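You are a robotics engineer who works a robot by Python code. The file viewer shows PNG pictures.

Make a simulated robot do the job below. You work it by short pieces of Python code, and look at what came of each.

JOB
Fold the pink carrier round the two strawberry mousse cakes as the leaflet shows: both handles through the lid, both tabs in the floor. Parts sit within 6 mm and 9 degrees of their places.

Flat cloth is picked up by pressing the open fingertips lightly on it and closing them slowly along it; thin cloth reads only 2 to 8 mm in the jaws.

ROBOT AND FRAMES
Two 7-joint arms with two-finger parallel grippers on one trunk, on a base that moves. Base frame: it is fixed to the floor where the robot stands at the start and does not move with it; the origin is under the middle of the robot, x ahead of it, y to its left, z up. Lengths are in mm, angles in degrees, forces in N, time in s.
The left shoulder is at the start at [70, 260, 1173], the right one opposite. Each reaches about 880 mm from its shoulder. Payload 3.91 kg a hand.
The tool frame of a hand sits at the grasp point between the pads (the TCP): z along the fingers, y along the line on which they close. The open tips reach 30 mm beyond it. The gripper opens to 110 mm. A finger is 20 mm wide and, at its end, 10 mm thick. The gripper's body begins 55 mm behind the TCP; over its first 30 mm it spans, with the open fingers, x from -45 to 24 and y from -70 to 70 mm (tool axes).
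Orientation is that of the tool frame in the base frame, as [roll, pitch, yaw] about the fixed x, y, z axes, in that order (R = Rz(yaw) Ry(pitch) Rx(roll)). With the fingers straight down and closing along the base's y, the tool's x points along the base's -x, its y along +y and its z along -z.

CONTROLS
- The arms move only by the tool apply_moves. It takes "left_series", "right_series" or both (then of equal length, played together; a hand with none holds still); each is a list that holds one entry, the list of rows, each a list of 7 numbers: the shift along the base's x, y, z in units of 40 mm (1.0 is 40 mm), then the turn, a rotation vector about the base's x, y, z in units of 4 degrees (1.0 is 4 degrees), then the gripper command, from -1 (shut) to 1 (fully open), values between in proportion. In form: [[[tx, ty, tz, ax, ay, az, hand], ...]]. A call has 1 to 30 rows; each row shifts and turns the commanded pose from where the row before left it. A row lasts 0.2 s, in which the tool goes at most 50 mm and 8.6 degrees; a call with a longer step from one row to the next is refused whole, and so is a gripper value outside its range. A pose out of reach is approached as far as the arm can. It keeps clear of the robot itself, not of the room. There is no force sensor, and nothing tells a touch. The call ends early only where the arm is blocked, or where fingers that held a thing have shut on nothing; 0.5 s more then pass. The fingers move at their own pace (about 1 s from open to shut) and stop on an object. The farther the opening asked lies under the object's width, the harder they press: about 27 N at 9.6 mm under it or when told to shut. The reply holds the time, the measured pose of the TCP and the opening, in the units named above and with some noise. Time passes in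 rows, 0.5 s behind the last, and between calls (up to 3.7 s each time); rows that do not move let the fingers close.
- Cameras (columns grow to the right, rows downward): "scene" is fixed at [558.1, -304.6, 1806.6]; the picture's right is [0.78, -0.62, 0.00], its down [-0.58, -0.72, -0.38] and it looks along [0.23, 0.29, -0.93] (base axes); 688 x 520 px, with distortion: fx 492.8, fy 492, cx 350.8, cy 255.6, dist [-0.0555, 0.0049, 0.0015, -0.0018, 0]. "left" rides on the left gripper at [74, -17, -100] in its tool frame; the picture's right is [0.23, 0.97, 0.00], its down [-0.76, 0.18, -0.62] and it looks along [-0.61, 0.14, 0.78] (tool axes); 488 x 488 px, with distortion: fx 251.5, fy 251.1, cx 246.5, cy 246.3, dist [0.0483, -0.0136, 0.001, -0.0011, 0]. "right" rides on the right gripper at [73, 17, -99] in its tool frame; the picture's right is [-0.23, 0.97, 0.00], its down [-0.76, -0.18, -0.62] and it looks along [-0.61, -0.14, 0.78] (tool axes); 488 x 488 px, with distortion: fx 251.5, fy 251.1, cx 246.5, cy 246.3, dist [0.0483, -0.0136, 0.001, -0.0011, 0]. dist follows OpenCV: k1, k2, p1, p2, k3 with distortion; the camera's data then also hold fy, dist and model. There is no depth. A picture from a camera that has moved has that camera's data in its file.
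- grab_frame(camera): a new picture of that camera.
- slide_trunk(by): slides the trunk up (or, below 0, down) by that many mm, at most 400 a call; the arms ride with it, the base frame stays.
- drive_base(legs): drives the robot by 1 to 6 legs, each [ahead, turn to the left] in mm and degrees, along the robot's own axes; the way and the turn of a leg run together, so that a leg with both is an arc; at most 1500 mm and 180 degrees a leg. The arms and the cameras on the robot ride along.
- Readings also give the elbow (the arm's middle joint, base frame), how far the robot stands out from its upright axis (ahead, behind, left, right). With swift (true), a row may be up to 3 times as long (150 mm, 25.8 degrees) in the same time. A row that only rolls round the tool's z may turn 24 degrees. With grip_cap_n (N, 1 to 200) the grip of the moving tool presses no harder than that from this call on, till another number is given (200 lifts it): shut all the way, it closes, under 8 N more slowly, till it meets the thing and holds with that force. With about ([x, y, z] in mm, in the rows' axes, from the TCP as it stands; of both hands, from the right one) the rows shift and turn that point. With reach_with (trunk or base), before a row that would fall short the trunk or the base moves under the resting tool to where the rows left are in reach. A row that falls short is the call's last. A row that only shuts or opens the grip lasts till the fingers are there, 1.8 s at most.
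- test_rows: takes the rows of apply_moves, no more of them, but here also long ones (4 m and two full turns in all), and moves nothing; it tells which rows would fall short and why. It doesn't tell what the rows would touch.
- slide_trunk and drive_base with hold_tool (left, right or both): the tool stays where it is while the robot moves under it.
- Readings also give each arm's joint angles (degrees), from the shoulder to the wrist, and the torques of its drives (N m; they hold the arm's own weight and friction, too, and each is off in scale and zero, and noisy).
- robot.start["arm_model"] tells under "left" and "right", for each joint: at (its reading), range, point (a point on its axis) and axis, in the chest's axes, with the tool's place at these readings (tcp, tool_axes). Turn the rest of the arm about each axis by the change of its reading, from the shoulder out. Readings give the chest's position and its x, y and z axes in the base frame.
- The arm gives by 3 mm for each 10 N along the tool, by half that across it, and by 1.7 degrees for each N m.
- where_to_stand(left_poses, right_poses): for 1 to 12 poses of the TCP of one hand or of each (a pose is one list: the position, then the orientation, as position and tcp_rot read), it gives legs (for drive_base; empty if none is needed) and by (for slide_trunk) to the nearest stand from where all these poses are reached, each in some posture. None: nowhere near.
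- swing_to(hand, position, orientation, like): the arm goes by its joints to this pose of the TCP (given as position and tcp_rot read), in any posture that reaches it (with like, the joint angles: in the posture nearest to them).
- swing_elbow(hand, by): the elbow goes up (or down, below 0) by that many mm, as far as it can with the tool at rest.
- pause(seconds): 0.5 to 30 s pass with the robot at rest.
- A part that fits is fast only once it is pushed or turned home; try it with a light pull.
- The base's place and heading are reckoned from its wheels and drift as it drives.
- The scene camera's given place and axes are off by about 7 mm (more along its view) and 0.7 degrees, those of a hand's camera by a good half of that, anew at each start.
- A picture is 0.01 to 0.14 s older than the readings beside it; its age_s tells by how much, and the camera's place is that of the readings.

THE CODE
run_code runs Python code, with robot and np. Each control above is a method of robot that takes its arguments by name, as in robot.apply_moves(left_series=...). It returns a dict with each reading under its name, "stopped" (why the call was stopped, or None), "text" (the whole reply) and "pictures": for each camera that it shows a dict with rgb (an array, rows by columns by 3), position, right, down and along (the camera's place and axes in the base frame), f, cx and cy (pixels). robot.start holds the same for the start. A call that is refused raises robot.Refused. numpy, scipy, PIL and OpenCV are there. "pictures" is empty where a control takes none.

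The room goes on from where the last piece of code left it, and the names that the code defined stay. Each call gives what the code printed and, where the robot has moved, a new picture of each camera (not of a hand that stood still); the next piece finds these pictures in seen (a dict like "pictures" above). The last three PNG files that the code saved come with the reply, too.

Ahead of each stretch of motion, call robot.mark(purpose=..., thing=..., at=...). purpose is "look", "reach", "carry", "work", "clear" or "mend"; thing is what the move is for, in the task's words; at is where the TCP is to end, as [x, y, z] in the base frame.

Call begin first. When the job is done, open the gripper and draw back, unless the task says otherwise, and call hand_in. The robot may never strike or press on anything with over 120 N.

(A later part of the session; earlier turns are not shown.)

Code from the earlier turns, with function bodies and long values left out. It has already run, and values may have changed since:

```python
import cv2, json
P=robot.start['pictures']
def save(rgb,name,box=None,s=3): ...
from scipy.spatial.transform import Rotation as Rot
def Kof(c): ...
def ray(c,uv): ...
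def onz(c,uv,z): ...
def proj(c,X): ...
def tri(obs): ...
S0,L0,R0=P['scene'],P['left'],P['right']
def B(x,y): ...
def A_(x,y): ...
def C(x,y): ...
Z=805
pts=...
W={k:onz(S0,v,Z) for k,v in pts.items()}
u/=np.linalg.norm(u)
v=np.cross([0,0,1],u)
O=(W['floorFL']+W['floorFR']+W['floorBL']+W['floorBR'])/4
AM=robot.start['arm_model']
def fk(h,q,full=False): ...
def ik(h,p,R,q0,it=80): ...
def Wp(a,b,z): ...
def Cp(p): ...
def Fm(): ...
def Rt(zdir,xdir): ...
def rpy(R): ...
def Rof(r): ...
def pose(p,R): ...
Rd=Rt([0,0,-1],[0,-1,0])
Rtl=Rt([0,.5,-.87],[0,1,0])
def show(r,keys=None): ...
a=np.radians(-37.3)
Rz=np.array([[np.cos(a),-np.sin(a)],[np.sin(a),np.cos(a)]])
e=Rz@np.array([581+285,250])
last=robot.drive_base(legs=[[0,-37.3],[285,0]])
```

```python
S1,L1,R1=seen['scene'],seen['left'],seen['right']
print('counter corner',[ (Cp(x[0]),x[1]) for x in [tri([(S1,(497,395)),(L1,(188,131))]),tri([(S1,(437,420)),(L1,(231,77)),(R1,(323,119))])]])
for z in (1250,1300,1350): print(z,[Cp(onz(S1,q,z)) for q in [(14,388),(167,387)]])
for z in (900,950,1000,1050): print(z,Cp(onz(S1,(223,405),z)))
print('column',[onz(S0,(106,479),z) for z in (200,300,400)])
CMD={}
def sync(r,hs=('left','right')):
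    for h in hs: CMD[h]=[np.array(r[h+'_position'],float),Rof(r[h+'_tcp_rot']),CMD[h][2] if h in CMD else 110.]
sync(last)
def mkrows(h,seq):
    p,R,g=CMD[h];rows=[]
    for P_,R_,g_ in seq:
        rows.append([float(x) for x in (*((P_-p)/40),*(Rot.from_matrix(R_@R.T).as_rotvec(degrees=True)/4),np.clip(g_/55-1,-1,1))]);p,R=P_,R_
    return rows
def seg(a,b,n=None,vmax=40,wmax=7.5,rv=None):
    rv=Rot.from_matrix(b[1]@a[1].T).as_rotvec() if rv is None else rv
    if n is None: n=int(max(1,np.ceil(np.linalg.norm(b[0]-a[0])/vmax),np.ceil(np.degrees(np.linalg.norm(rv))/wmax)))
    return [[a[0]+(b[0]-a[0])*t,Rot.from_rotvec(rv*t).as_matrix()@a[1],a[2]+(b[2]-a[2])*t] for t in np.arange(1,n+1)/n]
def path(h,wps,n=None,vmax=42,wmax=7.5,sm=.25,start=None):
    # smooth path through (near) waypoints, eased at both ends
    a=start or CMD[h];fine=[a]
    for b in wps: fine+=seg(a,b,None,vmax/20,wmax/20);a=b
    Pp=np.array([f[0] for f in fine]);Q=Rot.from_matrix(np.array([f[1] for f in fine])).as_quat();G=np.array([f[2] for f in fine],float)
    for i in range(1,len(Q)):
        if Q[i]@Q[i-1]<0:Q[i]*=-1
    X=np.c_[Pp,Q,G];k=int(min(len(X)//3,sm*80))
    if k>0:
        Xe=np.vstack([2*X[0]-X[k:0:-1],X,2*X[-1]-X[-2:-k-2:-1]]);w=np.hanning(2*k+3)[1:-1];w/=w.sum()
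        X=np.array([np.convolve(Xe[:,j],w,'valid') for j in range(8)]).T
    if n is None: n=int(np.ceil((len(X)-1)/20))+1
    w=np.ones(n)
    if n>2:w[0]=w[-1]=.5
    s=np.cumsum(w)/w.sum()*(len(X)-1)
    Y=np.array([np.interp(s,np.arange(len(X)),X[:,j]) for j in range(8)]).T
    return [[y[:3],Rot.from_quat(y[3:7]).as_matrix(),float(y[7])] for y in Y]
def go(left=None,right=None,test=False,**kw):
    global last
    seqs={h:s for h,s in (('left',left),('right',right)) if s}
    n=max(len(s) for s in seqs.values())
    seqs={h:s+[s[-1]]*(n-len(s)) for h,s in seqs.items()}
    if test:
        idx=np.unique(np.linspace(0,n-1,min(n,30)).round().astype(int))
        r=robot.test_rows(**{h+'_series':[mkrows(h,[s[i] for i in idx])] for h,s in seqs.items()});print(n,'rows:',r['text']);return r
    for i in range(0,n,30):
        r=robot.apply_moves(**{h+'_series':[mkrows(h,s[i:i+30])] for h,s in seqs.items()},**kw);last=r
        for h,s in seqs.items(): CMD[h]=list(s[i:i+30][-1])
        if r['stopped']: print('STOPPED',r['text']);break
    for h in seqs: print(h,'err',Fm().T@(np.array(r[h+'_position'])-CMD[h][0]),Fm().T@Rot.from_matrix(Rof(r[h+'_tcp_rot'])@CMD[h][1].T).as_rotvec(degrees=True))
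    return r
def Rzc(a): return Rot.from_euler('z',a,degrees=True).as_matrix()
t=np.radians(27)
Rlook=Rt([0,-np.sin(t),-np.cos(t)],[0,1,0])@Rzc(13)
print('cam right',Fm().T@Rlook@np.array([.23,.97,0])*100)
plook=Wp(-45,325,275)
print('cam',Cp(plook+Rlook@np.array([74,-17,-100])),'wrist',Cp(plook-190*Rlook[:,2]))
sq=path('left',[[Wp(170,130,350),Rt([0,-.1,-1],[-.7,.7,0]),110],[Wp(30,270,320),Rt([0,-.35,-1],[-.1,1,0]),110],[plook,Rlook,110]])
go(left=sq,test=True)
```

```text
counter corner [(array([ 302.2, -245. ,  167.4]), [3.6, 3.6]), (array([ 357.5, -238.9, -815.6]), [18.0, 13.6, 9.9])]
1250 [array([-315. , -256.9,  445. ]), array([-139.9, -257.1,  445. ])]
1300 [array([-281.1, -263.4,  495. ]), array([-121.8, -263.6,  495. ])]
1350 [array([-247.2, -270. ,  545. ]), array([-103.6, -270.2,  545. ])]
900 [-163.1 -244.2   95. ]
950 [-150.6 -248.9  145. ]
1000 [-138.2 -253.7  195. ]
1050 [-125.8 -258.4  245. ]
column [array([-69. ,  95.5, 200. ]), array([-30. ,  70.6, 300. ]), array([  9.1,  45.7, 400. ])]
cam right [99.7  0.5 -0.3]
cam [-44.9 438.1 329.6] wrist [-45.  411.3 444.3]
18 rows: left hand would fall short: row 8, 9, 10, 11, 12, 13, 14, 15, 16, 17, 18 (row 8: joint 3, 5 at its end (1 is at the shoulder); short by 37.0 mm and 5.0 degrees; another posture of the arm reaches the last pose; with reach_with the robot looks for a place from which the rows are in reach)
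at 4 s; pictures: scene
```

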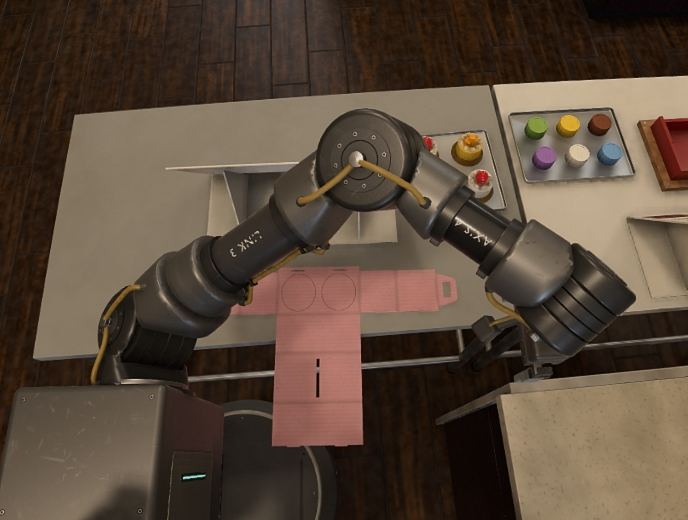

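```python
rng=np.random.default_rng(0)
def chest(r=None):
    r=r or last;return np.array(r['chest position']),np.array(r['chest axes']).T
def mkchest(a,b,z,hd): return Wp(a,b,z-Z),Fm()@Rzc(hd)
def sols(h,p,R,ch=None,N=25,pr=True):
    c,Rc=ch or chest();lo,hi=np.array(AM[h]['range']).T;out=[]
    for i in range(N):
        q,e=ik(h,Rc.T@(p-c),Rc.T@R,rng.uniform(lo,hi))
        if e<1 and all(np.abs(q-o[0]).max()>15 for o in out):
            ps=fk(h,q,True)[2];out.append((q,Cp(c+Rc@ps[3]),Cp(c+Rc@ps[4]),min((q-lo).min(),(hi-q).min())))
    out.sort(key=lambda o:o[0][2])
    if pr:
        for o in out: print(o[0].round(),'elb',o[1].round(),'j5',o[2].round(),'m',round(o[3]))
    return out
def track(h,seq,q0=None,ch=None,pr=True):
    c,Rc=ch or chest();q=np.array(q0 if q0 is not None else last[h+'_joint angles']);out=[]
    for s in seq:
        q,e=ik(h,Rc.T@(s[0]-c),Rc.T@s[1],q);ps=fk(h,q,True)[2];out.append((q,e))
        if pr:print(Cp(s[0]).round(),q.round(),'e',round(e),'elb',Cp(c+Rc@ps[3]).round(),'j5',Cp(c+Rc@ps[4]).round())
    return out
_=sols('left',plook,Rlook,N=60)
_=track('left',sq)
```

```text
code4:21: RuntimeWarning: divide by zero encountered in scalar divide
  dq*=min(1,15/np.abs(dq).max())
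[-11. 123. -71.  59.  47.  89.  46.] elb [-160.  161.  542.] j5 [-111.  376.  464.] m 24
[ -6. 116. -68.  50.  68.  98.  71.] elb [-177.  181.  503.] j5 [-121.  399.  439.] m 16
[  4. 109. -60.  45.  76. 114.  88.] elb [-193.  195.  463.] j5 [-115.  409.  410.] m 1
[-14. 127. -58.  65. -21.  87. -11.] elb [-137.  143.  564.] j5 [-48. 344. 483.] m 20
[-22. 125. -50.  57. -53.  90. -40.] elb [-110.  149.  543.] j5 [-10. 350. 475.] m 22
[-33. 124. -48.  50. -69.  98. -59.] elb [-81. 152. 517.] j5 [ 11. 359. 459.] m 15
[169.  57. 109.  59.  48.  89.  47.] elb [-160.  161.  541.] j5 [-112.  377.  463.] m 1
[168.  54. 110.  63.  31.  87.  31.] elb [-153.  152.  557.] j5 [-99. 363. 473.] m 2
[164.  53. 124.  64. -30.  87. -19.] elb [-131.  145.  560.] j5 [-37. 344. 483.] m 6
[133.  56. 126.  45. -76. 114. -76.] elb [-50. 151. 485.] j5 [ 18. 369. 431.] m 1
[159.  55. 129.  58. -50.  89. -37.] elb [-113.  148.  546.] j5 [-13. 349. 477.] m 11
[147.  56. 132.  50. -69.  98. -60.] elb [-80. 152. 516.] j5 [ 11. 359. 458.] m 15
[ 292. -171.  315.] [ 128.   25. -120.   83.  -83.   35.  138.] e 0 elb [ 82. -42. 573.] j5 [ 257. -197.  569.]
[ 277. -133.  320.] [ 131.   30. -122.   87.  -83.   35.  131.] e 0 elb [ 62.  -8. 576.] j5 [ 242. -158.  573.]
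[262. -96. 324.] [ 134.   35. -124.   90.  -83.   35.  123.] e 0 elb [ 40.  21. 578.] j5 [ 227. -119.  578.]
[246. -58. 328.] [ 137.   40. -128.   91.  -83.   36.  114.] e 0 elb [ 16.  46. 580.] j5 [213. -81. 582.]
[231. -20. 333.] [ 142.   43. -134.   92.  -83.   37.  104.] e 0 elb [ -7.  66. 582.] j5 [200. -44. 586.]
[216.  17. 337.] [ 146.   45. -140.   91.  -83.   38.   93.] e 0 elb [-29.  80. 585.] j5 [188.  -7. 590.]
[201.  55. 341.] [ 150.   48. -146.   89.  -83.   39.   82.] e 4 elb [-51.  95. 585.] j5 [174.  29. 592.]
[185.  92. 346.] [ 153.   54. -146.   90.  -83.   35.   75.] e 26 elb [-75. 121. 566.] j5 [151.  65. 589.]
[169. 128. 348.] [ 155.   59. -146.   89.  -83.   32.   66.] e 50 elb [-92. 141. 547.] j5 [136. 101. 582.]
[145. 155. 345.] [ 152.   59. -146.   82.  -83.   35.   53.] e 74 elb [-82. 140. 541.] j5 [149. 126. 576.]
[121. 179. 339.] [ 152.   62. -146.   80.  -83.   35.   42.] e 100 elb [-90. 150. 527.] j5 [140. 151. 568.]
[ 96. 204. 334.] [ 153.   65. -146.   77.  -83.   34.   31.] e 125 elb [-101.  162.  510.] j5 [128. 181. 556.]
[ 71. 229. 329.] [ 152.   68. -146.   73.  -83.   34.   20.] e 149 elb [-107.  170.  495.] j5 [118. 212. 543.]
[ 47. 253. 324.] [ 150.   69. -146.   66.  -83.   35.    5.] e 168 elb [-105.  173.  484.] j5 [113. 246. 528.]
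[ 21. 276. 314.] [ 147.   72. -146.   59.  -83.   35.   -9.] e 183 elb [-108.  180.  467.] j5 [ 98. 283. 505.]
[ -5. 296. 299.] [ 133.   69. -146.   39.  -83.   45.  -34.] e 185 elb [-76. 173. 451.] j5 [ 95. 332. 470.]
[-32. 315. 283.] [ 133.   71. -146.   38.  -83.   44.  -45.] e 199 elb [-84. 178. 443.] j5 [ 79. 345. 458.]
[-45. 325. 275.] [ 132.   72. -146.   37.  -83.   44.  -51.] e 205 elb [-88. 181. 436.] j5 [ 70. 353. 449.]
at 4 s; pictures: none, as the robot has not moved
```

```python
import warnings;warnings.simplefilter('ignore')
def jpath(h,q1,q0=None,ch=None,n=10):
    c,Rc=ch or chest();q0=np.array(q0 if q0 is not None else last[h+'_joint angles'])
    for t in np.linspace(0,1,n+1):
        T,R,ps,ax=fk(h,q0+(np.array(q1)-q0)*t,True);print(round(t,2),Cp(c+Rc@T).round(),'z',(Fm().T@Rc@R[:,2]),'elb',Cp(c+Rc@ps[3]).round())
c,Rc=chest()
for pp,RR in [(plook,Rlook),(Wp(-45,325,380),Rlook)]:
    q,e=ik('left',Rc.T@(pp-c),Rc.T@RR,[-14,127,-58,65,-21,87,-11]);print(q,e)
    jpath('left',q)
```

```text
[-14.4 127.3 -58.3  64.9 -20.8  86.8 -11.3] 0.02754067993506029
0.0 [ 301. -191.  312.] z [-0. -0. -1.] elb [ 93. -62. 568.]
0.1 [ 291. -177.  219.] z [-0.2 -0.3 -0.9] elb [108.   1. 482.]
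0.2 [ 269. -146.  141.] z [-0.2 -0.6 -0.8] elb [ 90.  59. 400.]
0.3 [234. -95.  76.] z [-0.2 -0.7 -0.6] elb [ 43. 110. 335.]
0.4 [183. -26.  25.] z [-0.1 -0.8 -0.5] elb [-23. 151. 298.]
0.5 [118.  57.  -2.] z [ 0.1 -0.9 -0.5] elb [-95. 182. 294.]
0.6 [ 45. 143.   2.] z [ 0.2 -0.8 -0.5] elb [-158.  201.  323.]
0.7 [-23. 222.  41.] z [ 0.2 -0.7 -0.6] elb [-200.  207.  377.]
0.8 [-67. 284. 110.] z [ 0.2 -0.6 -0.7] elb [-211.  199.  445.]
0.9 [-76. 320. 196.] z [ 0.1 -0.5 -0.8] elb [-189.  178.  512.]
1.0 [-45. 325. 275.] z [-0.  -0.5 -0.9] elb [-136.  144.  564.]
[-15.  133.7 -62.2  56.3 -19.5 101.8 -11.9] 0.006593748204133875
0.0 [ 301. -191.  312.] z [-0. -0. -1.] elb [ 93. -62. 568.]
0.1 [ 291. -172.  220.] z [-0.2 -0.3 -0.9] elb [106.   5. 481.]
0.2 [ 269. -134.  143.] z [-0.2 -0.6 -0.8] elb [ 85.  66. 398.]
0.3 [231. -73.  79.] z [-0.2 -0.8 -0.6] elb [ 33. 118. 335.]
0.4 [176.   7.  32.] z [-0.  -0.9 -0.5] elb [-38. 160. 302.]
0.5 [102.  98.  13.] z [ 0.1 -0.9 -0.5] elb [-113.  189.  304.]
0.6 [ 20. 189.  32.] z [ 0.3 -0.8 -0.5] elb [-176.  205.  341.]
0.7 [-51. 267.  91.] z [ 0.3 -0.7 -0.6] elb [-215.  205.  402.]
0.8 [-93. 320. 183.] z [ 0.3 -0.6 -0.7] elb [-220.  191.  476.]
0.9 [-92. 340. 288.] z [ 0.2 -0.5 -0.8] elb [-189.  162.  546.]
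1.0 [-45. 325. 380.] z [-0.  -0.5 -0.9] elb [-128.  119.  596.]
at 4 s; pictures: none, as the robot has not moved
```

```python
from scipy.optimize import minimize
CAM={h:(Rof(robot.start[h+'_tcp_rot']).T@(P[h]['position']-np.array(robot.start[h+'_position'])),np.array([P[h]['right'],P[h]['down'],P[h]['along']])@Rof(robot.start[h+'_tcp_rot'])) for h in ('left','right')}
def camat(h,p,R):
    c=dict(P[h]);c['position']=p+R@CAM[h][0];c['right'],c['down'],c['along']=CAM[h][1]@R.T;return c
LP=np.array([Wp(a,293-140*s,258*s) for a in (-245,-40,165) for s in (0.03,.5,.97)])
eu=u;es=Fm()@np.array([0,-140,258])/293.5
def viewq(q):
    T,R,ps,ax=fk('left',q,True);p=c+Rc@T;R=Rc@R
    o=p+R@CAM['left'][0];M=CAM['left'][1]@R.T
    def pr(X):
        Y=(X-o)@M.T;return 246+251*Y[:,:2]/np.maximum(Y[:,2:],20)
    a=pr(LP);J=np.stack([pr(LP+eu)-a,pr(LP+es)-a],2);sv=np.linalg.svd(J,compute_uv=False)[:,1]
    return p,R,a,sv,Cp(o)
def cost(q):
    p,R,a,sv,o=viewq(q)
    pen=np.sum(np.maximum(0,8-a)**2)+np.sum(np.maximum(0,a[:,0]-480)**2)+np.sum(np.maximum(0,a[:,1]-(175+.13*a[:,0]))**2)
    return -np.mean(np.log(sv+1e-3))+pen*2e-4+max(0,250-Cp(p)[2])**2*1e-2+max(0,330-o[1])**2*1e-2
for q0,bd in [([133,69,-140,45,-80,45,-34],[(80,165),(0,85),(-143,-60),(15,140),(-82,0),(-20,110),(-170,170)]),([60,100,-100,60,-80,60,-34],[(20,120),(85,140),(-143,-30),(15,140),(-82,0),(-20,110),(-170,170)])]:
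    r=minimize(cost,q0,bounds=bd,method='L-BFGS-B');p,R,a,sv,o=viewq(r.x)
    print(r.x,r.fun,Cp(p),Fm().T@R[:,2]*100,'cam',o,'\n',a.round().tolist(),1/sv)
print(1/viewq([-14.4,127.3,-58.3,64.9,-20.8,86.8,-11.3])[3],viewq([-14.4,127.3,-58.3,64.9,-20.8,86.8,-11.3])[2].round().tolist())
```

```text
[ 132.8   56.4 -143.    50.9  -82.    25.6  -55.6] 60.42267623999229 [229.9 261.5 270.5] [ 16.2   5.6 -98.5] cam [252.6 319.8 378.5] 
 [[-15.0, 294.0], [-33.0, 379.0], [-61.0, 508.0], [71.0, 232.0], [69.0, 315.0], [66.0, 445.0], [175.0, 156.0], [201.0, 231.0], [243.0, 358.0]] [4.  3.  2.3 3.  2.1 1.5 2.4 1.5 0.9]
[ 20.  139.2 -41.   90.3 -82.   55.5 -34.7] 0.4139995761645347 [-103.   237.7  377.7] [  2.2 -18.2 -98.3] cam [-107.1  330.   461.7] 
 [[132.0, -1.0], [121.0, 89.0], [106.0, 200.0], [291.0, 6.0], [295.0, 95.0], [300.0, 203.0], [442.0, 13.0], [460.0, 100.0], [483.0, 206.0]] [1.7 1.4 1.1 1.7 1.4 1.2 1.8 1.5 1.3]
[1.1 1.1 1.2 1.1 1.1 1.2 1.1 1.1 1.2] [[59.0, 30.0], [65.0, 161.0], [71.0, 284.0], [250.0, 30.0], [250.0, 161.0], [250.0, 284.0], [442.0, 29.0], [435.0, 161.0], [429.0, 284.0]]
at 4 s; pictures: none, as the robot has not moved
```

```python
robot.mark(purpose='look',thing='leaflet',at=[float(x) for x in plook])
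last=robot.slide_trunk(by=200);sync(last);show(last)
c,Rc=chest()
qe,e=ik('left',Rc.T@(plook-c),Rc.T@Rlook,[20,127,-70,65,-60,70,-40]);print(qe,e)
sq=path('left',[[Wp(270,50,430),Rt([0.15,.05,-1],[-.8,.6,0]),110],[Wp(130,260,370),Rt([0.1,.05,-1],[-.2,1,0]),110],[Wp(0,340,330),Rt([0,-.15,-1],[0.1,1,0]),110],[plook,Rlook,110]])
go(left=sq,test=True)
_=track('left',sq)
```

```text
stopped None; time_s 7.3; robot x, y, heading [223.2, -170.3, -38.3]; chest position [220.6, -173.3, 1371.2]; trunk travel left (down, up) [-883.0, 57.0]; 
left C [ 300.5 -188.2  511.9] z [-0.0, -0.0, -1.0] x [-1.0, 0.016, 0.0] gap 110.1 
   q [126.3, 21.9, -118.9, 79.4, -83.6, 35.2, 140.9] tq [22.2, -1.88, 5.87, -4.18, 0.18, 0.03, -0.13] elb [ 91.  -57.7 768.5]
right C [  85.9 -537.4  550.1] z [-0.002, 0.0, -1.0] x [-1.0, 0.016, 0.002] gap 109.9 
   q [128.5, 18.1, -84.7, 121.6, -83.6, 40.0, -162.4] tq [15.26, 1.07, 5.89, -4.27, 0.0, 0.2, 0.04] elb [  65.4 -782.5  799.9]
[-36.2 105.4 -25.9  56.  -48.   67.9 -32.5] 0.025703817047871433
20 rows: left hand would fall short: row 14, 15, 16, 17 (row 14: joint 3, 5 at its end (1 is at the shoulder); short by 42.0 mm and 5.0 degrees; another posture of the arm reaches the last pose; with reach_with the robot looks for a place from which the rows are in reach)
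[ 298. -169.  505.] [ 127.   24. -120.   82.  -83.   34.  138.] e 0 elb [ 85. -44. 766.] j5 [ 262. -198.  759.]
[ 293. -130.  492.] [ 127.   30. -122.   86.  -81.   30.  131.] e 0 elb [ 73. -12. 761.] j5 [ 254. -160.  747.]
[288. -91. 479.] [ 128.   34. -125.   89.  -79.   27.  123.] e 0 elb [ 60.  17. 753.] j5 [ 247. -123.  735.]
[283. -53. 465.] [ 129.   39. -127.   91.  -78.   24.  115.] e 0 elb [ 45.  44. 745.] j5 [239. -85. 722.]
[278. -14. 452.] [ 129.   44. -130.   91.  -76.   21.  105.] e 0 elb [ 29.  69. 735.] j5 [232. -46. 710.]
[273.  25. 439.] [ 130.   48. -133.   91.  -74.   18.   95.] e 0 elb [ 13.  91. 724.] j5 [223.  -7. 697.]
[262.  62. 427.] [ 132.   52. -136.   91.  -73.   17.   85.] e 0 elb [ -7. 112. 714.] j5 [211.  30. 685.]
[240.  95. 417.] [ 134.   57. -139.   92.  -73.   16.   74.] e 0 elb [-29. 132. 704.] j5 [193.  65. 677.]
[218. 128. 408.] [ 137.   61. -142.   91.  -74.   15.   62.] e 0 elb [-52. 149. 694.] j5 [175.  99. 668.]
[195. 162. 398.] [ 140.   65. -145.   90.  -75.   14.   50.] e 0 elb [-74. 163. 682.] j5 [157. 132. 660.]
[173. 195. 389.] [ 141.   70. -146.   87.  -78.   12.   37.] e 0 elb [-94. 176. 665.] j5 [139. 167. 651.]
[151. 228. 379.] [ 143.   74. -146.   83.  -81.   10.   23.] e 0 elb [-112.  186.  647.] j5 [122. 203. 643.]
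[127. 259. 369.] [ 143.   77. -146.   78.  -83.    9.    9.] e 4 elb [-126.  193.  631.] j5 [104. 238. 632.]
[ 95. 282. 359.] [ 141.   79. -146.   70.  -83.   12.   -5.] e 19 elb [-130.  196.  619.] j5 [ 90. 276. 614.]
[ 61. 303. 349.] [ 136.   80. -146.   61.  -83.   17.  -19.] e 31 elb [-128.  196.  610.] j5 [ 75. 312. 595.]
[ 27. 323. 338.] [ 126.   76. -146.   48.  -83.   28.  -34.] e 42 elb [-104.  190.  608.] j5 [ 73. 341. 579.]
[ -2. 337. 325.] [ 116.   75. -146.   37.  -83.   38.  -47.] e 45 elb [-90. 187. 593.] j5 [ 58. 364. 556.]
[-20. 333. 306.] [ 108.   76. -146.   35.  -83.   48.  -55.] e 39 elb [-93. 189. 576.] j5 [ 41. 375. 527.]
[-37. 328. 285.] [  95.   75. -146.   30.  -83.   62.  -64.] e 28 elb [-88. 187. 551.] j5 [ 25. 382. 488.]
[-45. 325. 275.] [  95.   76. -146.   32.  -83.   63.  -65.] e 27 elb [-98. 190. 550.] j5 [ 16. 382. 479.]
at 7 s; pictures: scene, right, left
```

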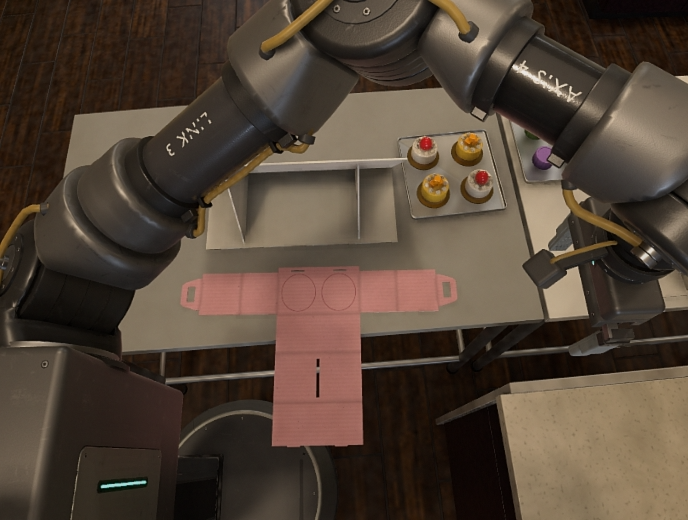

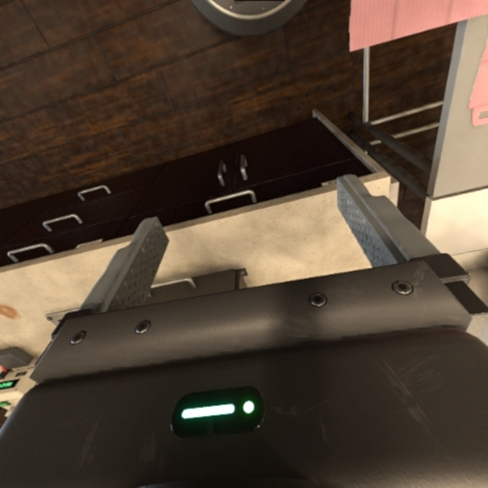

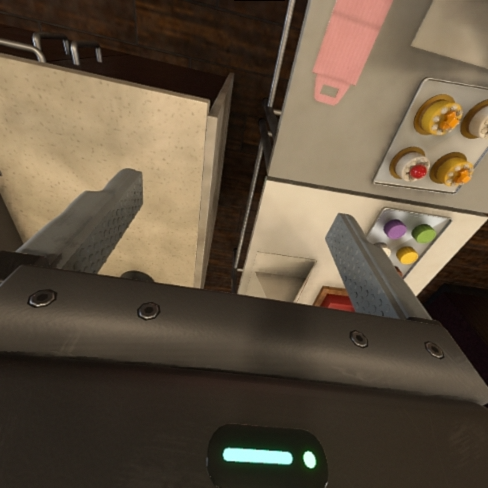

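```python
S2,L2,R2=seen['scene'],seen['left'],seen['right']
for w2,w3 in [((130,260,350,.15,.2),(0,360,290,.05,.0)),((130,270,330,.15,.15),(10,350,280,.05,-.1))]:
    sq=path('left',[[Wp(270,50,420),Rt([0.15,.05,-1],[-.8,.6,0]),110],[Wp(*w2[:3]),Rt([w2[3],w2[4],-1],[-.2,1,0]),110],[Wp(*w3[:3]),Rt([w3[3],w3[4],-1],[0.1,1,0]),110],[plook,Rlook,110]])
    go(left=sq,test=True)
_=track('left',sq)
```

```text
22 rows: left hand would fall short: row 15, 16, 17, 18, 19, 20, 21, 22 (row 15: joint 3, 5 at its end (1 is at the shoulder); short by 41.0 mm and 5.0 degrees; another posture of the arm reaches the last pose; with reach_with the robot looks for a place from which the rows are in reach)
21 rows: left hand would fall short: row 16, 17, 18, 19, 20, 21 (row 16: joint 3, 5 at its end (1 is at the shoulder); short by 29.0 mm and 4.0 degrees; another posture of the arm reaches the last pose; with reach_with the robot looks for a place from which the rows are in reach)
[ 298. -169.  505.] [ 127.   24. -120.   82.  -82.   34.  138.] e 0 elb [ 85. -44. 766.] j5 [ 262. -198.  759.]
[ 293. -132.  490.] [ 127.   29. -122.   86.  -81.   30.  131.] e 0 elb [ 74. -13. 760.] j5 [ 255. -162.  746.]
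[288. -94. 476.] [ 128.   34. -124.   89.  -79.   27.  124.] e 0 elb [ 62.  16. 752.] j5 [ 248. -125.  732.]
[284. -57. 461.] [ 128.   39. -127.   91.  -77.   24.  116.] e 0 elb [ 48.  42. 743.] j5 [241. -88. 719.]
[279. -19. 447.] [ 129.   43. -130.   92.  -76.   21.  107.] e 0 elb [ 33.  67. 733.] j5 [233. -51. 705.]
[274.  18. 432.] [ 129.   48. -132.   92.  -74.   18.   97.] e 0 elb [ 17.  89. 722.] j5 [225. -13. 691.]
[265.  55. 418.] [ 130.   52. -135.   92.  -72.   16.   87.] e 0 elb [ -0. 109. 711.] j5 [215.  24. 677.]
[246.  87. 405.] [ 132.   56. -138.   93.  -72.   14.   78.] e 0 elb [-21. 128. 701.] j5 [199.  55. 664.]
[226. 120. 391.] [ 134.   60. -141.   93.  -72.   11.   68.] e 0 elb [-42. 145. 689.] j5 [181.  85. 652.]
[205. 152. 378.] [ 136.   65. -144.   93.  -72.    9.   57.] e 0 elb [-64. 160. 677.] j5 [163. 116. 639.]
[184. 184. 365.] [ 138.   69. -146.   92.  -73.    7.   46.] e 0 elb [-86. 174. 660.] j5 [145. 147. 627.]
[164. 217. 352.] [ 139.   74. -146.   89.  -75.    3.   34.] e 0 elb [-107.  186.  640.] j5 [125. 179. 614.]
[143. 249. 339.] [ 140.   79. -146.   86.  -77.    0.   21.] e 0 elb [-128.  195.  619.] j5 [105. 212. 601.]
[118. 277. 325.] [ 142.   84. -146.   82.  -79.   -1.    7.] e 0 elb [-149.  202.  598.] j5 [ 81. 247. 588.]
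[ 87. 299. 312.] [ 145.   88. -146.   76.  -82.    0.   -6.] e 0 elb [-166.  205.  578.] j5 [ 54. 284. 577.]
[ 55. 320. 299.] [ 143.   89. -146.   67.  -83.    5.  -20.] e 4 elb [-169.  206.  572.] j5 [ 36. 319. 563.]
[ 23. 340. 286.] [ 137.   88. -146.   57.  -83.   12.  -34.] e 4 elb [-165.  205.  573.] j5 [ 18. 350. 550.]
[ -0. 345. 279.] [ 129.   85. -146.   49.  -83.   23.  -44.] e 4 elb [-152.  203.  576.] j5 [  9. 369. 539.]
[-18. 337. 277.] [ 115.   81. -146.   40.  -83.   40.  -53.] e 8 elb [-127.  198.  575.] j5 [ 12. 380. 522.]
[-36. 329. 276.] [ 114.   83. -146.   43.  -83.   44.  -57.] e 21 elb [-138.  201.  568.] j5 [ -1. 380. 505.]
[-45. 325. 275.] [ 112.   84. -146.   43.  -83.   47.  -59.] e 26 elb [-141.  202.  564.] j5 [ -7. 381. 495.]
at 7 s; pictures: scene
```

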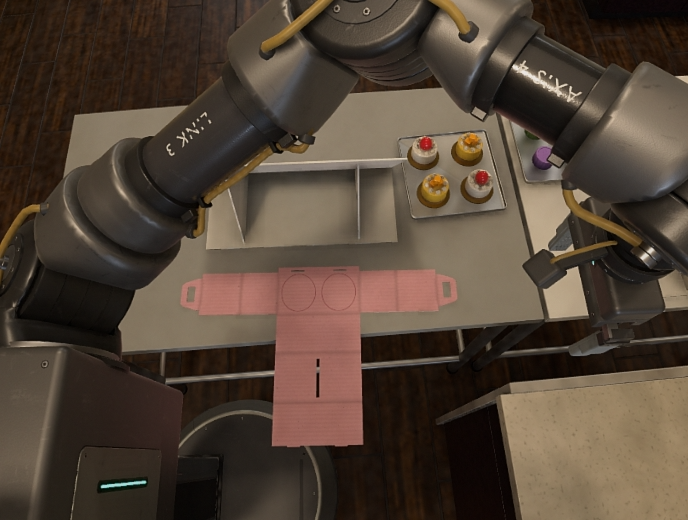

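```python
t=np.radians(27);Rlook=Rt([0,-np.sin(t),-np.cos(t)],[0,1,0])@Rzc(13)
plook=Wp(-35,340,265)
for w1,w2,w3 in [((320,50,420),(190,290,330,.2,.15),(50,360,280,.1,-.1))]:
    sq=path('left',[[Wp(*w1),Rt([0.15,.05,-1],[-.8,.6,0]),110],[Wp(*w2[:3]),Rt([w2[3],w2[4],-1],[-.2,1,0]),110],[Wp(*w3[:3]),Rt([w3[3],w3[4],-1],[0.1,1,0]),110],[plook,Rlook,110]])
    go(left=sq,test=True)
_=track('left',sq)
```

```text
21 rows: left hand would fall short: row 20, 21 (row 20: joint 3, 5 at its end (1 is at the shoulder); short by 17.0 mm and 4.0 degrees; another posture of the arm reaches the last pose; with reach_with the robot looks for a place from which the rows are in reach)
[ 302. -169.  504.] [ 126.   24. -121.   80.  -82.   34.  137.] e 0 elb [ 87. -47. 765.] j5 [ 266. -198.  758.]
[ 305. -130.  489.] [ 126.   28. -123.   82.  -80.   31.  129.] e 0 elb [ 80. -22. 758.] j5 [ 267. -162.  744.]
[308. -91. 474.] [ 126.   32. -126.   83.  -78.   28.  120.] e 0 elb [ 72.   2. 750.] j5 [ 268. -125.  730.]
[312. -52. 459.] [ 126.   35. -129.   83.  -76.   26.  111.] e 0 elb [ 63.  24. 741.] j5 [268. -87. 715.]
[315. -13. 444.] [ 126.   39. -132.   81.  -73.   24.  101.] e 0 elb [ 55.  43. 732.] j5 [268. -49. 700.]
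[318.  26. 429.] [ 126.   42. -135.   79.  -70.   22.   91.] e 0 elb [ 47.  60. 721.] j5 [267. -11. 685.]
[312.  63. 415.] [ 126.   45. -138.   78.  -68.   21.   81.] e 0 elb [ 35.  77. 712.] j5 [259.  25. 671.]
[294.  98. 402.] [ 127.   49. -142.   80.  -66.   19.   72.] e 0 elb [ 17.  98. 706.] j5 [242.  57. 658.]
[275. 133. 389.] [ 129.   53. -145.   81.  -65.   17.   63.] e 0 elb [ -2. 116. 698.] j5 [224.  90. 645.]
[256. 168. 376.] [ 129.   57. -146.   80.  -65.   15.   52.] e 0 elb [-21. 135. 685.] j5 [207. 123. 633.]
[237. 203. 363.] [ 130.   62. -146.   79.  -65.   12.   41.] e 0 elb [-41. 152. 669.] j5 [188. 157. 620.]
[218. 238. 349.] [ 129.   66. -146.   76.  -65.   10.   29.] e 0 elb [-59. 165. 654.] j5 [169. 191. 607.]
[199. 273. 336.] [ 129.   70. -146.   73.  -65.    9.   17.] e 0 elb [-76. 176. 639.] j5 [148. 224. 594.]
[171. 299. 323.] [ 130.   74. -146.   70.  -66.   10.    5.] e 0 elb [-96. 186. 624.] j5 [123. 256. 582.]
[136. 317. 311.] [ 131.   78. -146.   66.  -68.   13.   -6.] e 0 elb [-116.  193.  609.] j5 [ 95. 287. 572.]
[101. 335. 298.] [ 130.   80. -146.   60.  -71.   17.  -18.] e 0 elb [-128.  197.  598.] j5 [ 70. 317. 561.]
[ 66. 352. 286.] [ 126.   81. -146.   53.  -73.   23.  -31.] e 0 elb [-129.  198.  590.] j5 [ 50. 344. 548.]
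[ 35. 356. 277.] [ 119.   80. -146.   45.  -75.   34.  -41.] e 0 elb [-119.  196.  584.] j5 [ 37. 364. 535.]
[  7. 350. 272.] [ 106.   76. -146.   34.  -79.   50.  -53.] e 0 elb [-95. 190. 571.] j5 [ 34. 377. 516.]
[-21. 343. 267.] [  95.   75. -146.   28.  -83.   62.  -64.] e 9 elb [-88. 187. 551.] j5 [ 23. 385. 492.]
[-35. 340. 265.] [  85.   71. -146.   22.  -83.   73.  -71.] e 27 elb [-70. 179. 527.] j5 [ 32. 381. 469.]
at 7 s; pictures: scene
```

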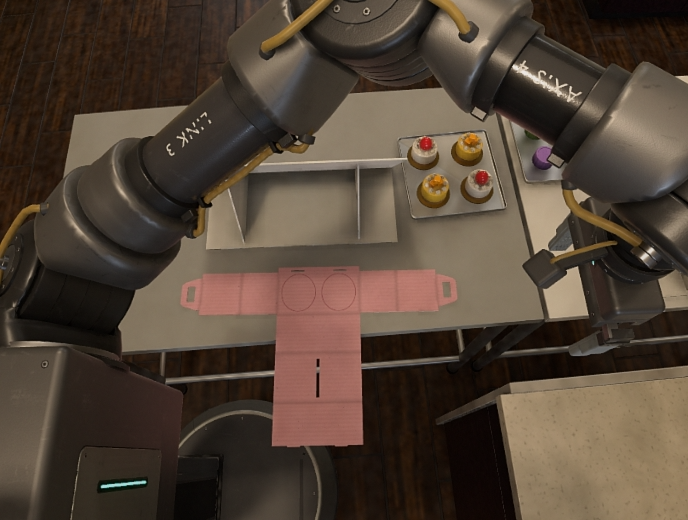

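```python
def cost(q):
    p,R,a,sv,o=viewq(q)
    pen=np.sum(np.maximum(0,8-a)**2)+np.sum(np.maximum(0,a[:,0]-480)**2)+np.sum(np.maximum(0,a[:,1]-(215+.13*a[:,0]))**2)
    return -np.mean(np.log(sv+1e-3))+pen*1e-4+max(0,220-Cp(p)[2])**2*1e-2+max(0,330-o[1])**2*1e-2
for j6 in (70,85,100):
    r=minimize(cost,[100,75,-143,35,-80,55,-55],bounds=[(60,165),(0,85),(-145,-60),(20,140),(-83,0),(-20,j6),(-170,170)],method='L-BFGS-B');p,R,a,sv,o=viewq(r.x)
    print(r.x,r.fun,Cp(p),Fm().T@R[:,2]*100,'cam',o,'\n',a.round().tolist(),1/sv)
    sq=path('left',[[Wp(310,50,420),Rt([0.15,.05,-1],[-.8,.6,0]),110],[Wp(190,280,340),Rt([.15,.05,-1],[-.2,1,0]),110],[p,R,110]])
    go(left=sq,test=True)
    if j6==85: sqk=sq
```

```text
[ 115.7   68.3 -145.    63.3  -83.    31.7  -29.1] 0.5424806050944948 [ 82.8 236.3 285. ] [-23.9 -20.3 -94.9] cam [110.5 330.  362.8] 
 [[43.0, 25.0], [11.0, 120.0], [-27.0, 231.0], [190.0, 10.0], [165.0, 121.0], [134.0, 253.0], [392.0, -11.0], [383.0, 121.0], [373.0, 285.0]] [2.  1.8 1.6 1.5 1.3 1.1 1.2 0.9 0.8]
19 rows: every row is in reach
[ 115.7   68.3 -145.    63.3  -83.    31.7  -29.1] 0.5424806050944948 [ 82.8 236.3 285. ] [-23.9 -20.3 -94.9] cam [110.5 330.  362.8] 
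 [[43.0, 25.0], [11.0, 120.0], [-27.0, 231.0], [190.0, 10.0], [165.0, 121.0], [134.0, 253.0], [392.0, -11.0], [383.0, 121.0], [373.0, 285.0]] [2.  1.8 1.6 1.5 1.3 1.1 1.2 0.9 0.8]
19 rows: every row is in reach
[ 115.7   68.3 -145.    63.3  -83.    31.7  -29.1] 0.5424806050944948 [ 82.8 236.3 285. ] [-23.9 -20.3 -94.9] cam [110.5 330.  362.8] 
 [[43.0, 25.0], [11.0, 120.0], [-27.0, 231.0], [190.0, 10.0], [165.0, 121.0], [134.0, 253.0], [392.0, -11.0], [383.0, 121.0], [373.0, 285.0]] [2.  1.8 1.6 1.5 1.3 1.1 1.2 0.9 0.8]
19 rows: every row is in reach
at 7 s; pictures: scene
```

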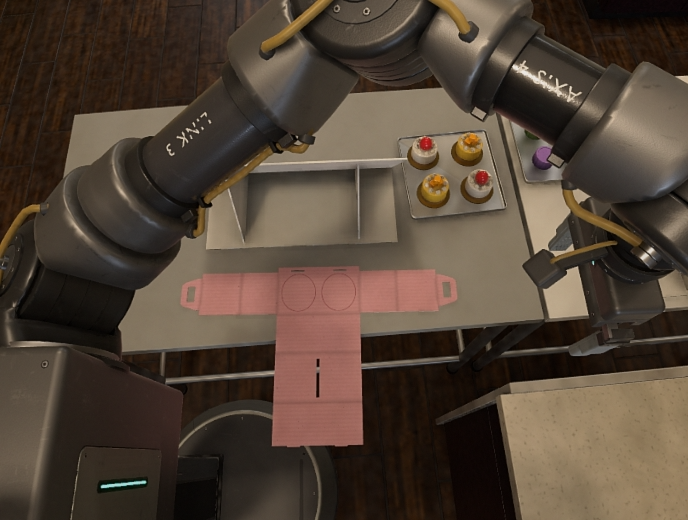

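```python
cands=[]
for pp,zd,yaw in [((15,310,255),(-.1,-.45,-1),10),((20,320,240),(-.1,-.52,-1),10),((30,300,265),(-.15,-.42,-1),8)]:
    p=Wp(*pp);R=Rt(zd,[0,1,0])@Rzc(yaw)
    sq=path('left',[[Wp(310,50,420),Rt([0.15,.05,-1],[-.8,.6,0]),110],[Wp(190,285,330),Rt([.15,.05,-1],[-.2,1,0]),110],[p,R,110]])
    cm=camat('left',p,R);print(Cp(cm['position']),proj(cm,LP).round().tolist());go(left=sq,test=True);cands.append(sq)
```

```text
[ 17.2 419.4 315.1] [[16.0, 1.0], [2.0, 140.0], [-13.0, 274.0], [221.0, 28.0], [204.0, 167.0], [187.0, 299.0], [427.0, 52.0], [404.0, 192.0], [385.0, 327.0]]
19 rows: left hand would fall short: row 19 (row 19: joint 3, 5 at its end (1 is at the shoulder); short by 10.0 mm and 2.0 degrees; another posture of the arm reaches the last pose; with reach_with the robot looks for a place from which the rows are in reach)
[ 21.6 432.6 293.9] [[-1.0, 0.0], [-8.0, 147.0], [-15.0, 282.0], [213.0, 30.0], [197.0, 176.0], [182.0, 307.0], [426.0, 57.0], [398.0, 202.0], [375.0, 333.0]]
19 rows: left hand would fall short: row 18, 19 (row 18: joint 3 at its end (1 is at the shoulder); short by 19.0 mm and 4.0 degrees; another posture of the arm reaches the last pose; with reach_with the robot looks for a place from which the rows are in reach)
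[ 33.  407.5 328.3] [[24.0, -23.0], [-3.0, 111.0], [-32.0, 245.0], [224.0, 17.0], [197.0, 152.0], [170.0, 284.0], [426.0, 54.0], [397.0, 191.0], [370.0, 326.0]]
19 rows: left hand would fall short: row 19 (row 19: joint 3, 5 at its end (1 is at the shoulder); short by 14.0 mm and 3.0 degrees; another posture of the arm reaches the last pose; with reach_with the robot looks for a place from which the rows are in reach)
at 7 s; pictures: scene
```

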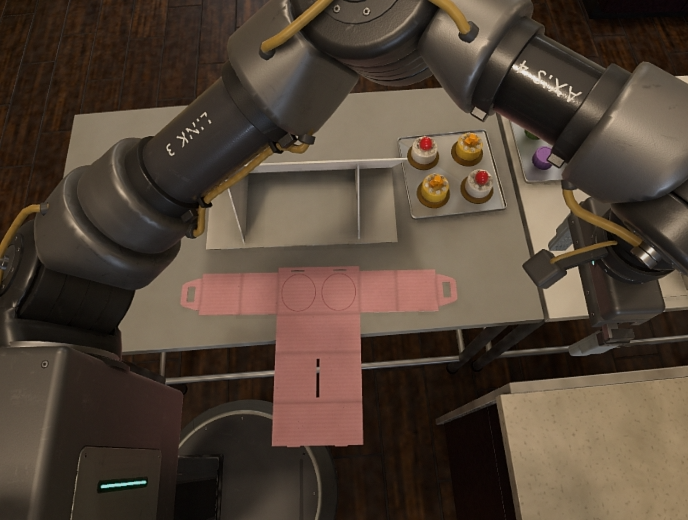

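```python
p=Wp(22,322,258);R=Rt((-.1,-.41,-1),[0,1,0])@Rzc(22)
print(proj(camat('left',p,R),LP).round().tolist())
sq=path('left',[[Wp(310,50,420),Rt([0.15,.05,-1],[-.8,.6,0]),110],[Wp(190,290,328),Rt([.15,.05,-1],[-.2,1,0]),110],[p,R,110]])
r=go(left=sq,test=True)
if 'every row' in r['text']:
    robot.mark(purpose='look',thing='leaflet',at=[float(x) for x in p])
    show(go(left=sq))
def rect(cm,o,e1,e2,w,h,s=3):
    xx,yy=np.meshgrid(np.arange(int(w*s))/s,np.arange(int(h*s))/s)
    X=o+xx.reshape(-1,1)*e1+yy.reshape(-1,1)*e2
    Y=(X-cm['position'])@np.array([cm['right'],cm['down'],cm['along']]).T
    x=Y[:,0]/Y[:,2];y=Y[:,1]/Y[:,2];k1,k2,p1,p2,_=cm['dist'];r2=x*x+y*y;f=1+k1*r2+k2*r2*r2
    mx=cm['cx']+cm['f']*(x*f+2*p1*x*y+p2*(r2+2*x*x));my=cm['cy']+cm['fy']*(y*f+p1*(r2+2*y*y)+2*p2*x*y)
    mx[(Y[:,2]<1)|(r2>2.5)]=-99
    return cv2.remap(np.asarray(cm['rgb']).astype(np.uint8),mx.reshape(xx.shape).astype(np.float32),my.reshape(xx.shape).astype(np.float32),cv2.INTER_CUBIC)
def grab(cam,n=4):
    fs=[robot.grab_frame(camera=cam)['pictures'][cam] for i in range(n)];c=dict(fs[0])
    for k in ('rgb','position','right','down','along'): c[k]=np.mean([np.array(f[k],float) for f in fs],0)
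    return c
LF=grab('left');save(rect(LF,Wp(195,293-150,277),-u,-es,470,330),'a.png',None,1)
```

```text
[[38.0, 82.0], [43.0, 197.0], [46.0, 311.0], [204.0, 60.0], [209.0, 186.0], [213.0, 310.0], [407.0, 29.0], [410.0, 171.0], [416.0, 312.0]]
20 rows: left hand would fall short: row 20 (row 20: joint 3, 5 at its end (1 is at the shoulder); short by 16.0 mm and 4.0 degrees; another posture of the arm reaches the last pose; with reach_with the robot looks for a place from which the rows are in reach)
at 7 s; pictures: scene, a.png
```

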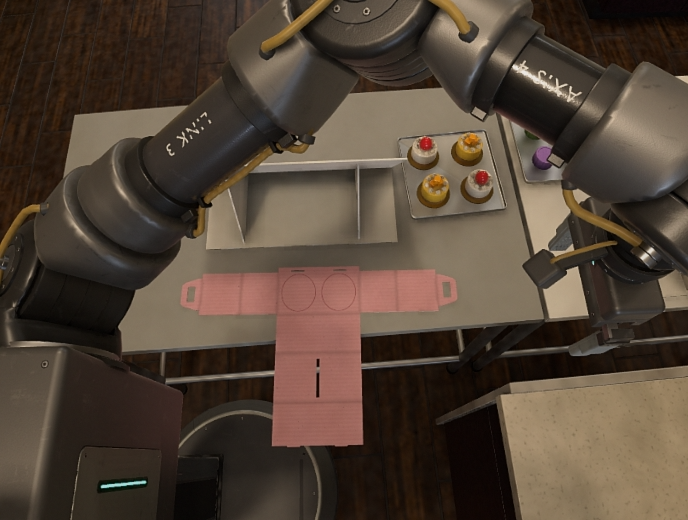

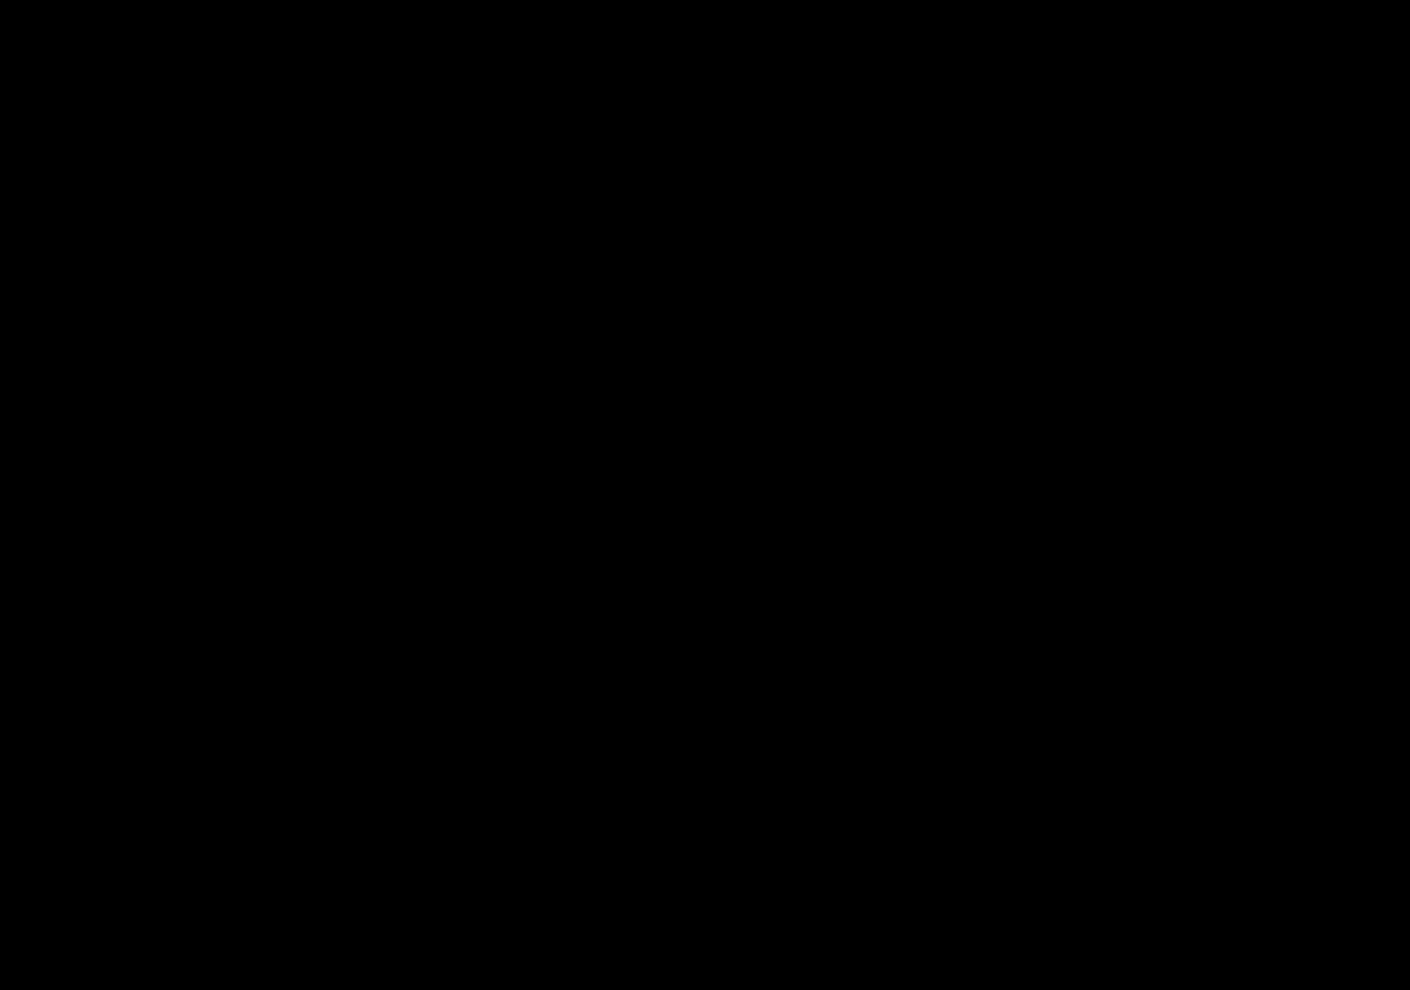

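```python
for pp,zd in [((35,318,255),(-.04,-.41,-1)),((50,315,252),(-.03,-.41,-1)),((65,310,250),(-.03,-.41,-1)),((75,305,250),(-.03,-.38,-1))]:
    p=Wp(*pp);R=Rt(zd,[0,1,0])@Rzc(28)
    sq=path('left',[[Wp(310,50,420),Rt([0.15,.05,-1],[-.8,.6,0]),110],[Wp(200,280,328),Rt([.12,-.05,-1],[-.2,1,0]),110],[p,R,110]])
    r=go(left=sq,test=True)
    if 'every row' in r['text']:
        robot.mark(purpose='look',thing='leaflet',at=[float(x) for x in p])
        show(go(left=sq))
        LF=grab('left');save(rect(LF,Wp(195,293-150,277),-u,-es,470,330),'a.png',None,1);break
```

```text
20 rows: left hand would fall short: row 20 (row 20: joint 3 at its end (1 is at the shoulder); short by 8.0 mm and 2.0 degrees; another posture of the arm reaches the last pose; with reach_with the robot looks for a place from which the rows are in reach)
20 rows: left hand would fall short: row 20 (row 20: joint 3 at its end (1 is at the shoulder); short by 7.0 mm and 2.0 degrees; another posture of the arm reaches the last pose; with reach_with the robot looks for a place from which the rows are in reach)
20 rows: left hand would fall short: row 20 (row 20: joint 3 at its end (1 is at the shoulder); short by 11.0 mm and 3.0 degrees; another posture of the arm reaches the last pose; with reach_with the robot looks for a place from which the rows are in reach)
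20 rows: every row is in reach
left err [ 1.2 -1.3  0.2] [-0.1  0.1 -0.3]
stopped None; time_s 11.8; robot x, y, heading [223.2, -170.3, -38.3]; chest position [220.6, -174.3, 1373.5]; trunk travel left (down, up) [-883.0, 57.0]; 
left C [ 76.2 303.7 250.2] z [-0.032, -0.357, -0.933] x [0.463, 0.822, -0.331] gap 110.1 
   q [90.7, 63.2, -147.2, 28.0, -75.1, 65.7, -63.6] tq [13.29, -0.1, 1.46, -5.75, -0.08, 0.26, -0.04] elb [-19.6 155.6 543.6]
right C [  87.8 -538.6  551.9] z [-0.002, 0.0, -1.0] x [-1.0, 0.019, 0.002] gap 109.9 
   q [128.6, 18.1, -84.7, 121.6, -83.6, 40.0, -162.4] tq [14.35, 0.17, 5.56, -3.9, 0.18, 0.02, 0.08] elb [  65.4 -782.5  799.9]
at 12 s; pictures: scene, left, a.png
```

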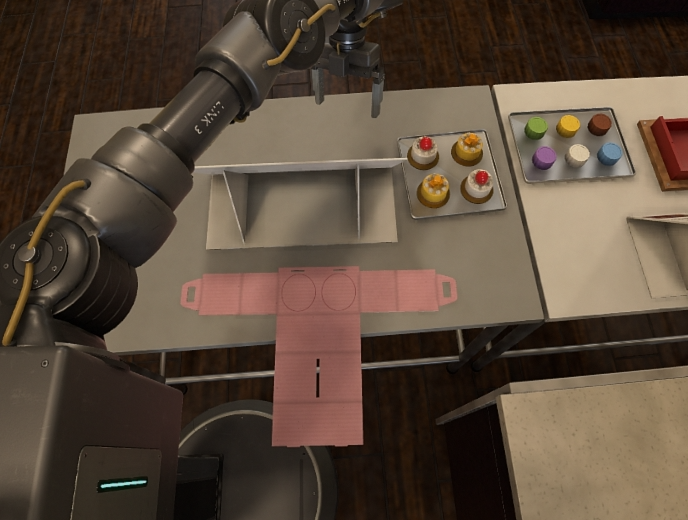

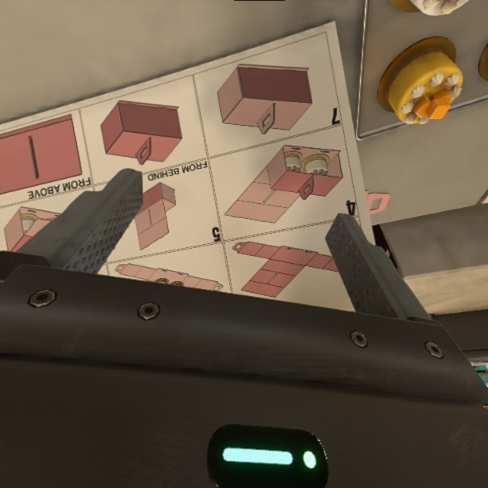

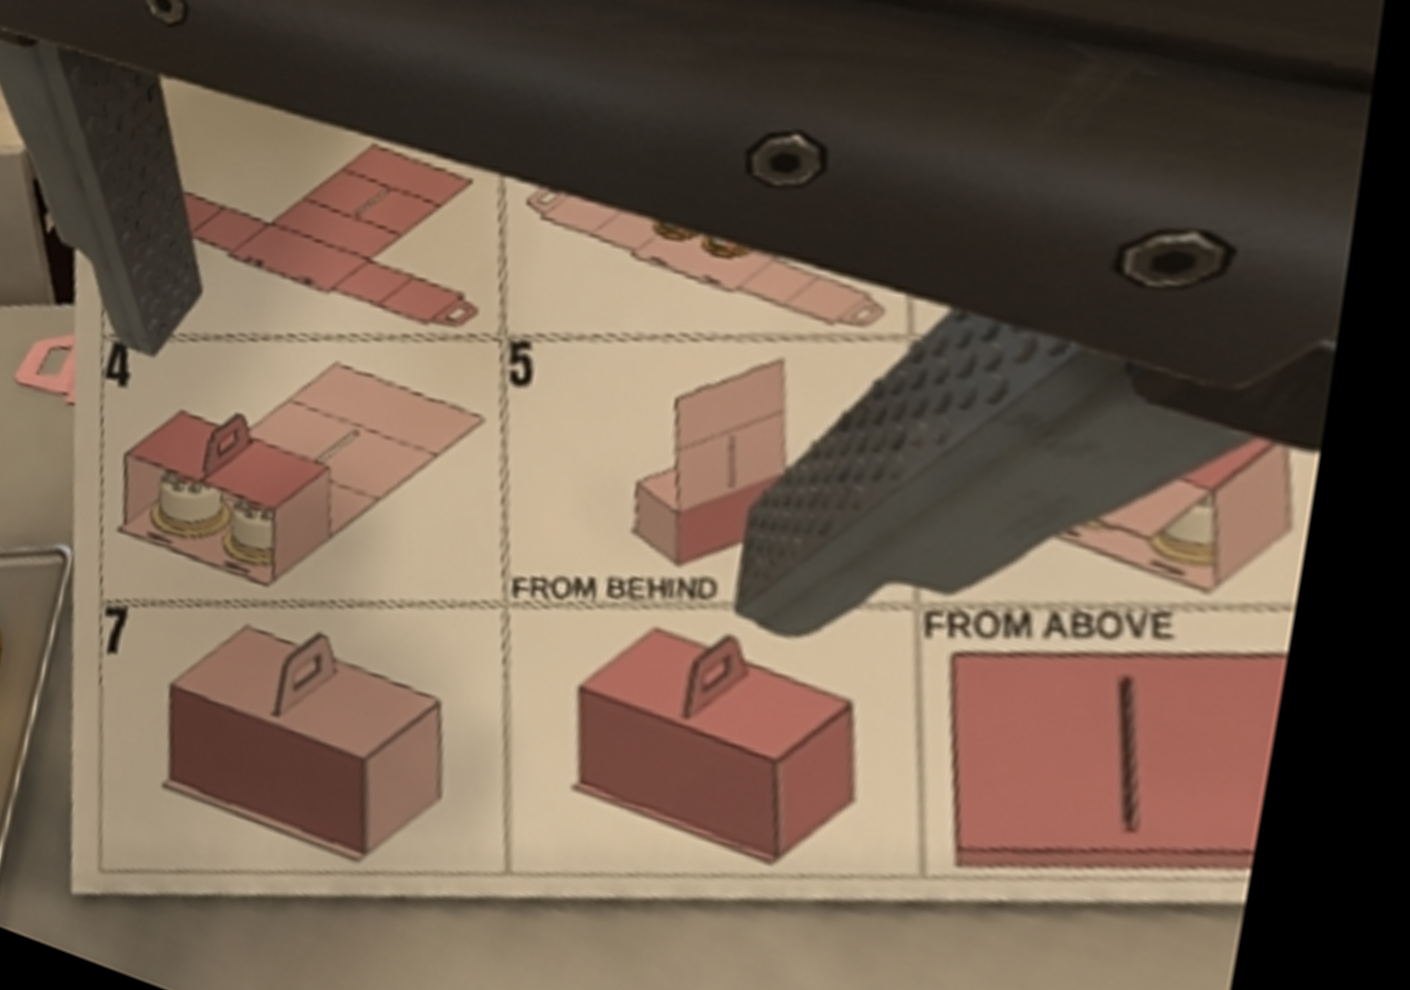

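```python
p=Wp(135,235,335);R=Rt((-.12,-.2,-1),[0,1,0])@Rzc(50)
sq=path('left',[[p,R,110]])
print(proj(camat('left',p,R),LP).round().tolist())
r=go(left=sq,test=True)
if 'every row' in r['text']:
    robot.mark(purpose='clear',thing='leaflet',at=[float(x) for x in p])
    show(go(left=sq))
    LF2=grab('left');save(rect(LF2,Wp(195,293-150,277),-u,-es,470,330),'a.png',None,1)
```

```text
[[55.0, 167.0], [65.0, 237.0], [77.0, 319.0], [122.0, 94.0], [143.0, 177.0], [166.0, 275.0], [233.0, -30.0], [274.0, 70.0], [327.0, 196.0]]
5 rows: every row is in reach
left err [-0.2 -0.8  1.5] [0.1 0.2 0. ]
stopped None; time_s 13.3; robot x, y, heading [223.2, -170.3, -38.3]; chest position [221.0, -174.6, 1370.6]; trunk travel left (down, up) [-883.0, 57.0]; 
left C [134.8 234.2 336.5] z [-0.12, -0.193, -0.974] x [0.745, 0.631, -0.216] gap 110.1 
   q [120.2, 65.0, -142.5, 59.0, -84.8, 32.9, -61.7] tq [14.1, -10.44, 5.27, -3.14, -0.05, 0.07, -0.18] elb [-40.8 158.4 637.2]
right C [  86.4 -537.9  549.6] z [0.0, 0.002, -1.0] x [-1.0, 0.014, -0.0] gap 109.9 
   q [128.6, 18.1, -84.7, 121.5, -83.7, 40.2, -162.5] tq [14.59, 0.95, 5.72, -4.14, 0.12, 0.08, 0.05] elb [  65.4 -782.5  799.9]
at 13 s; pictures: scene, left, a.png
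```

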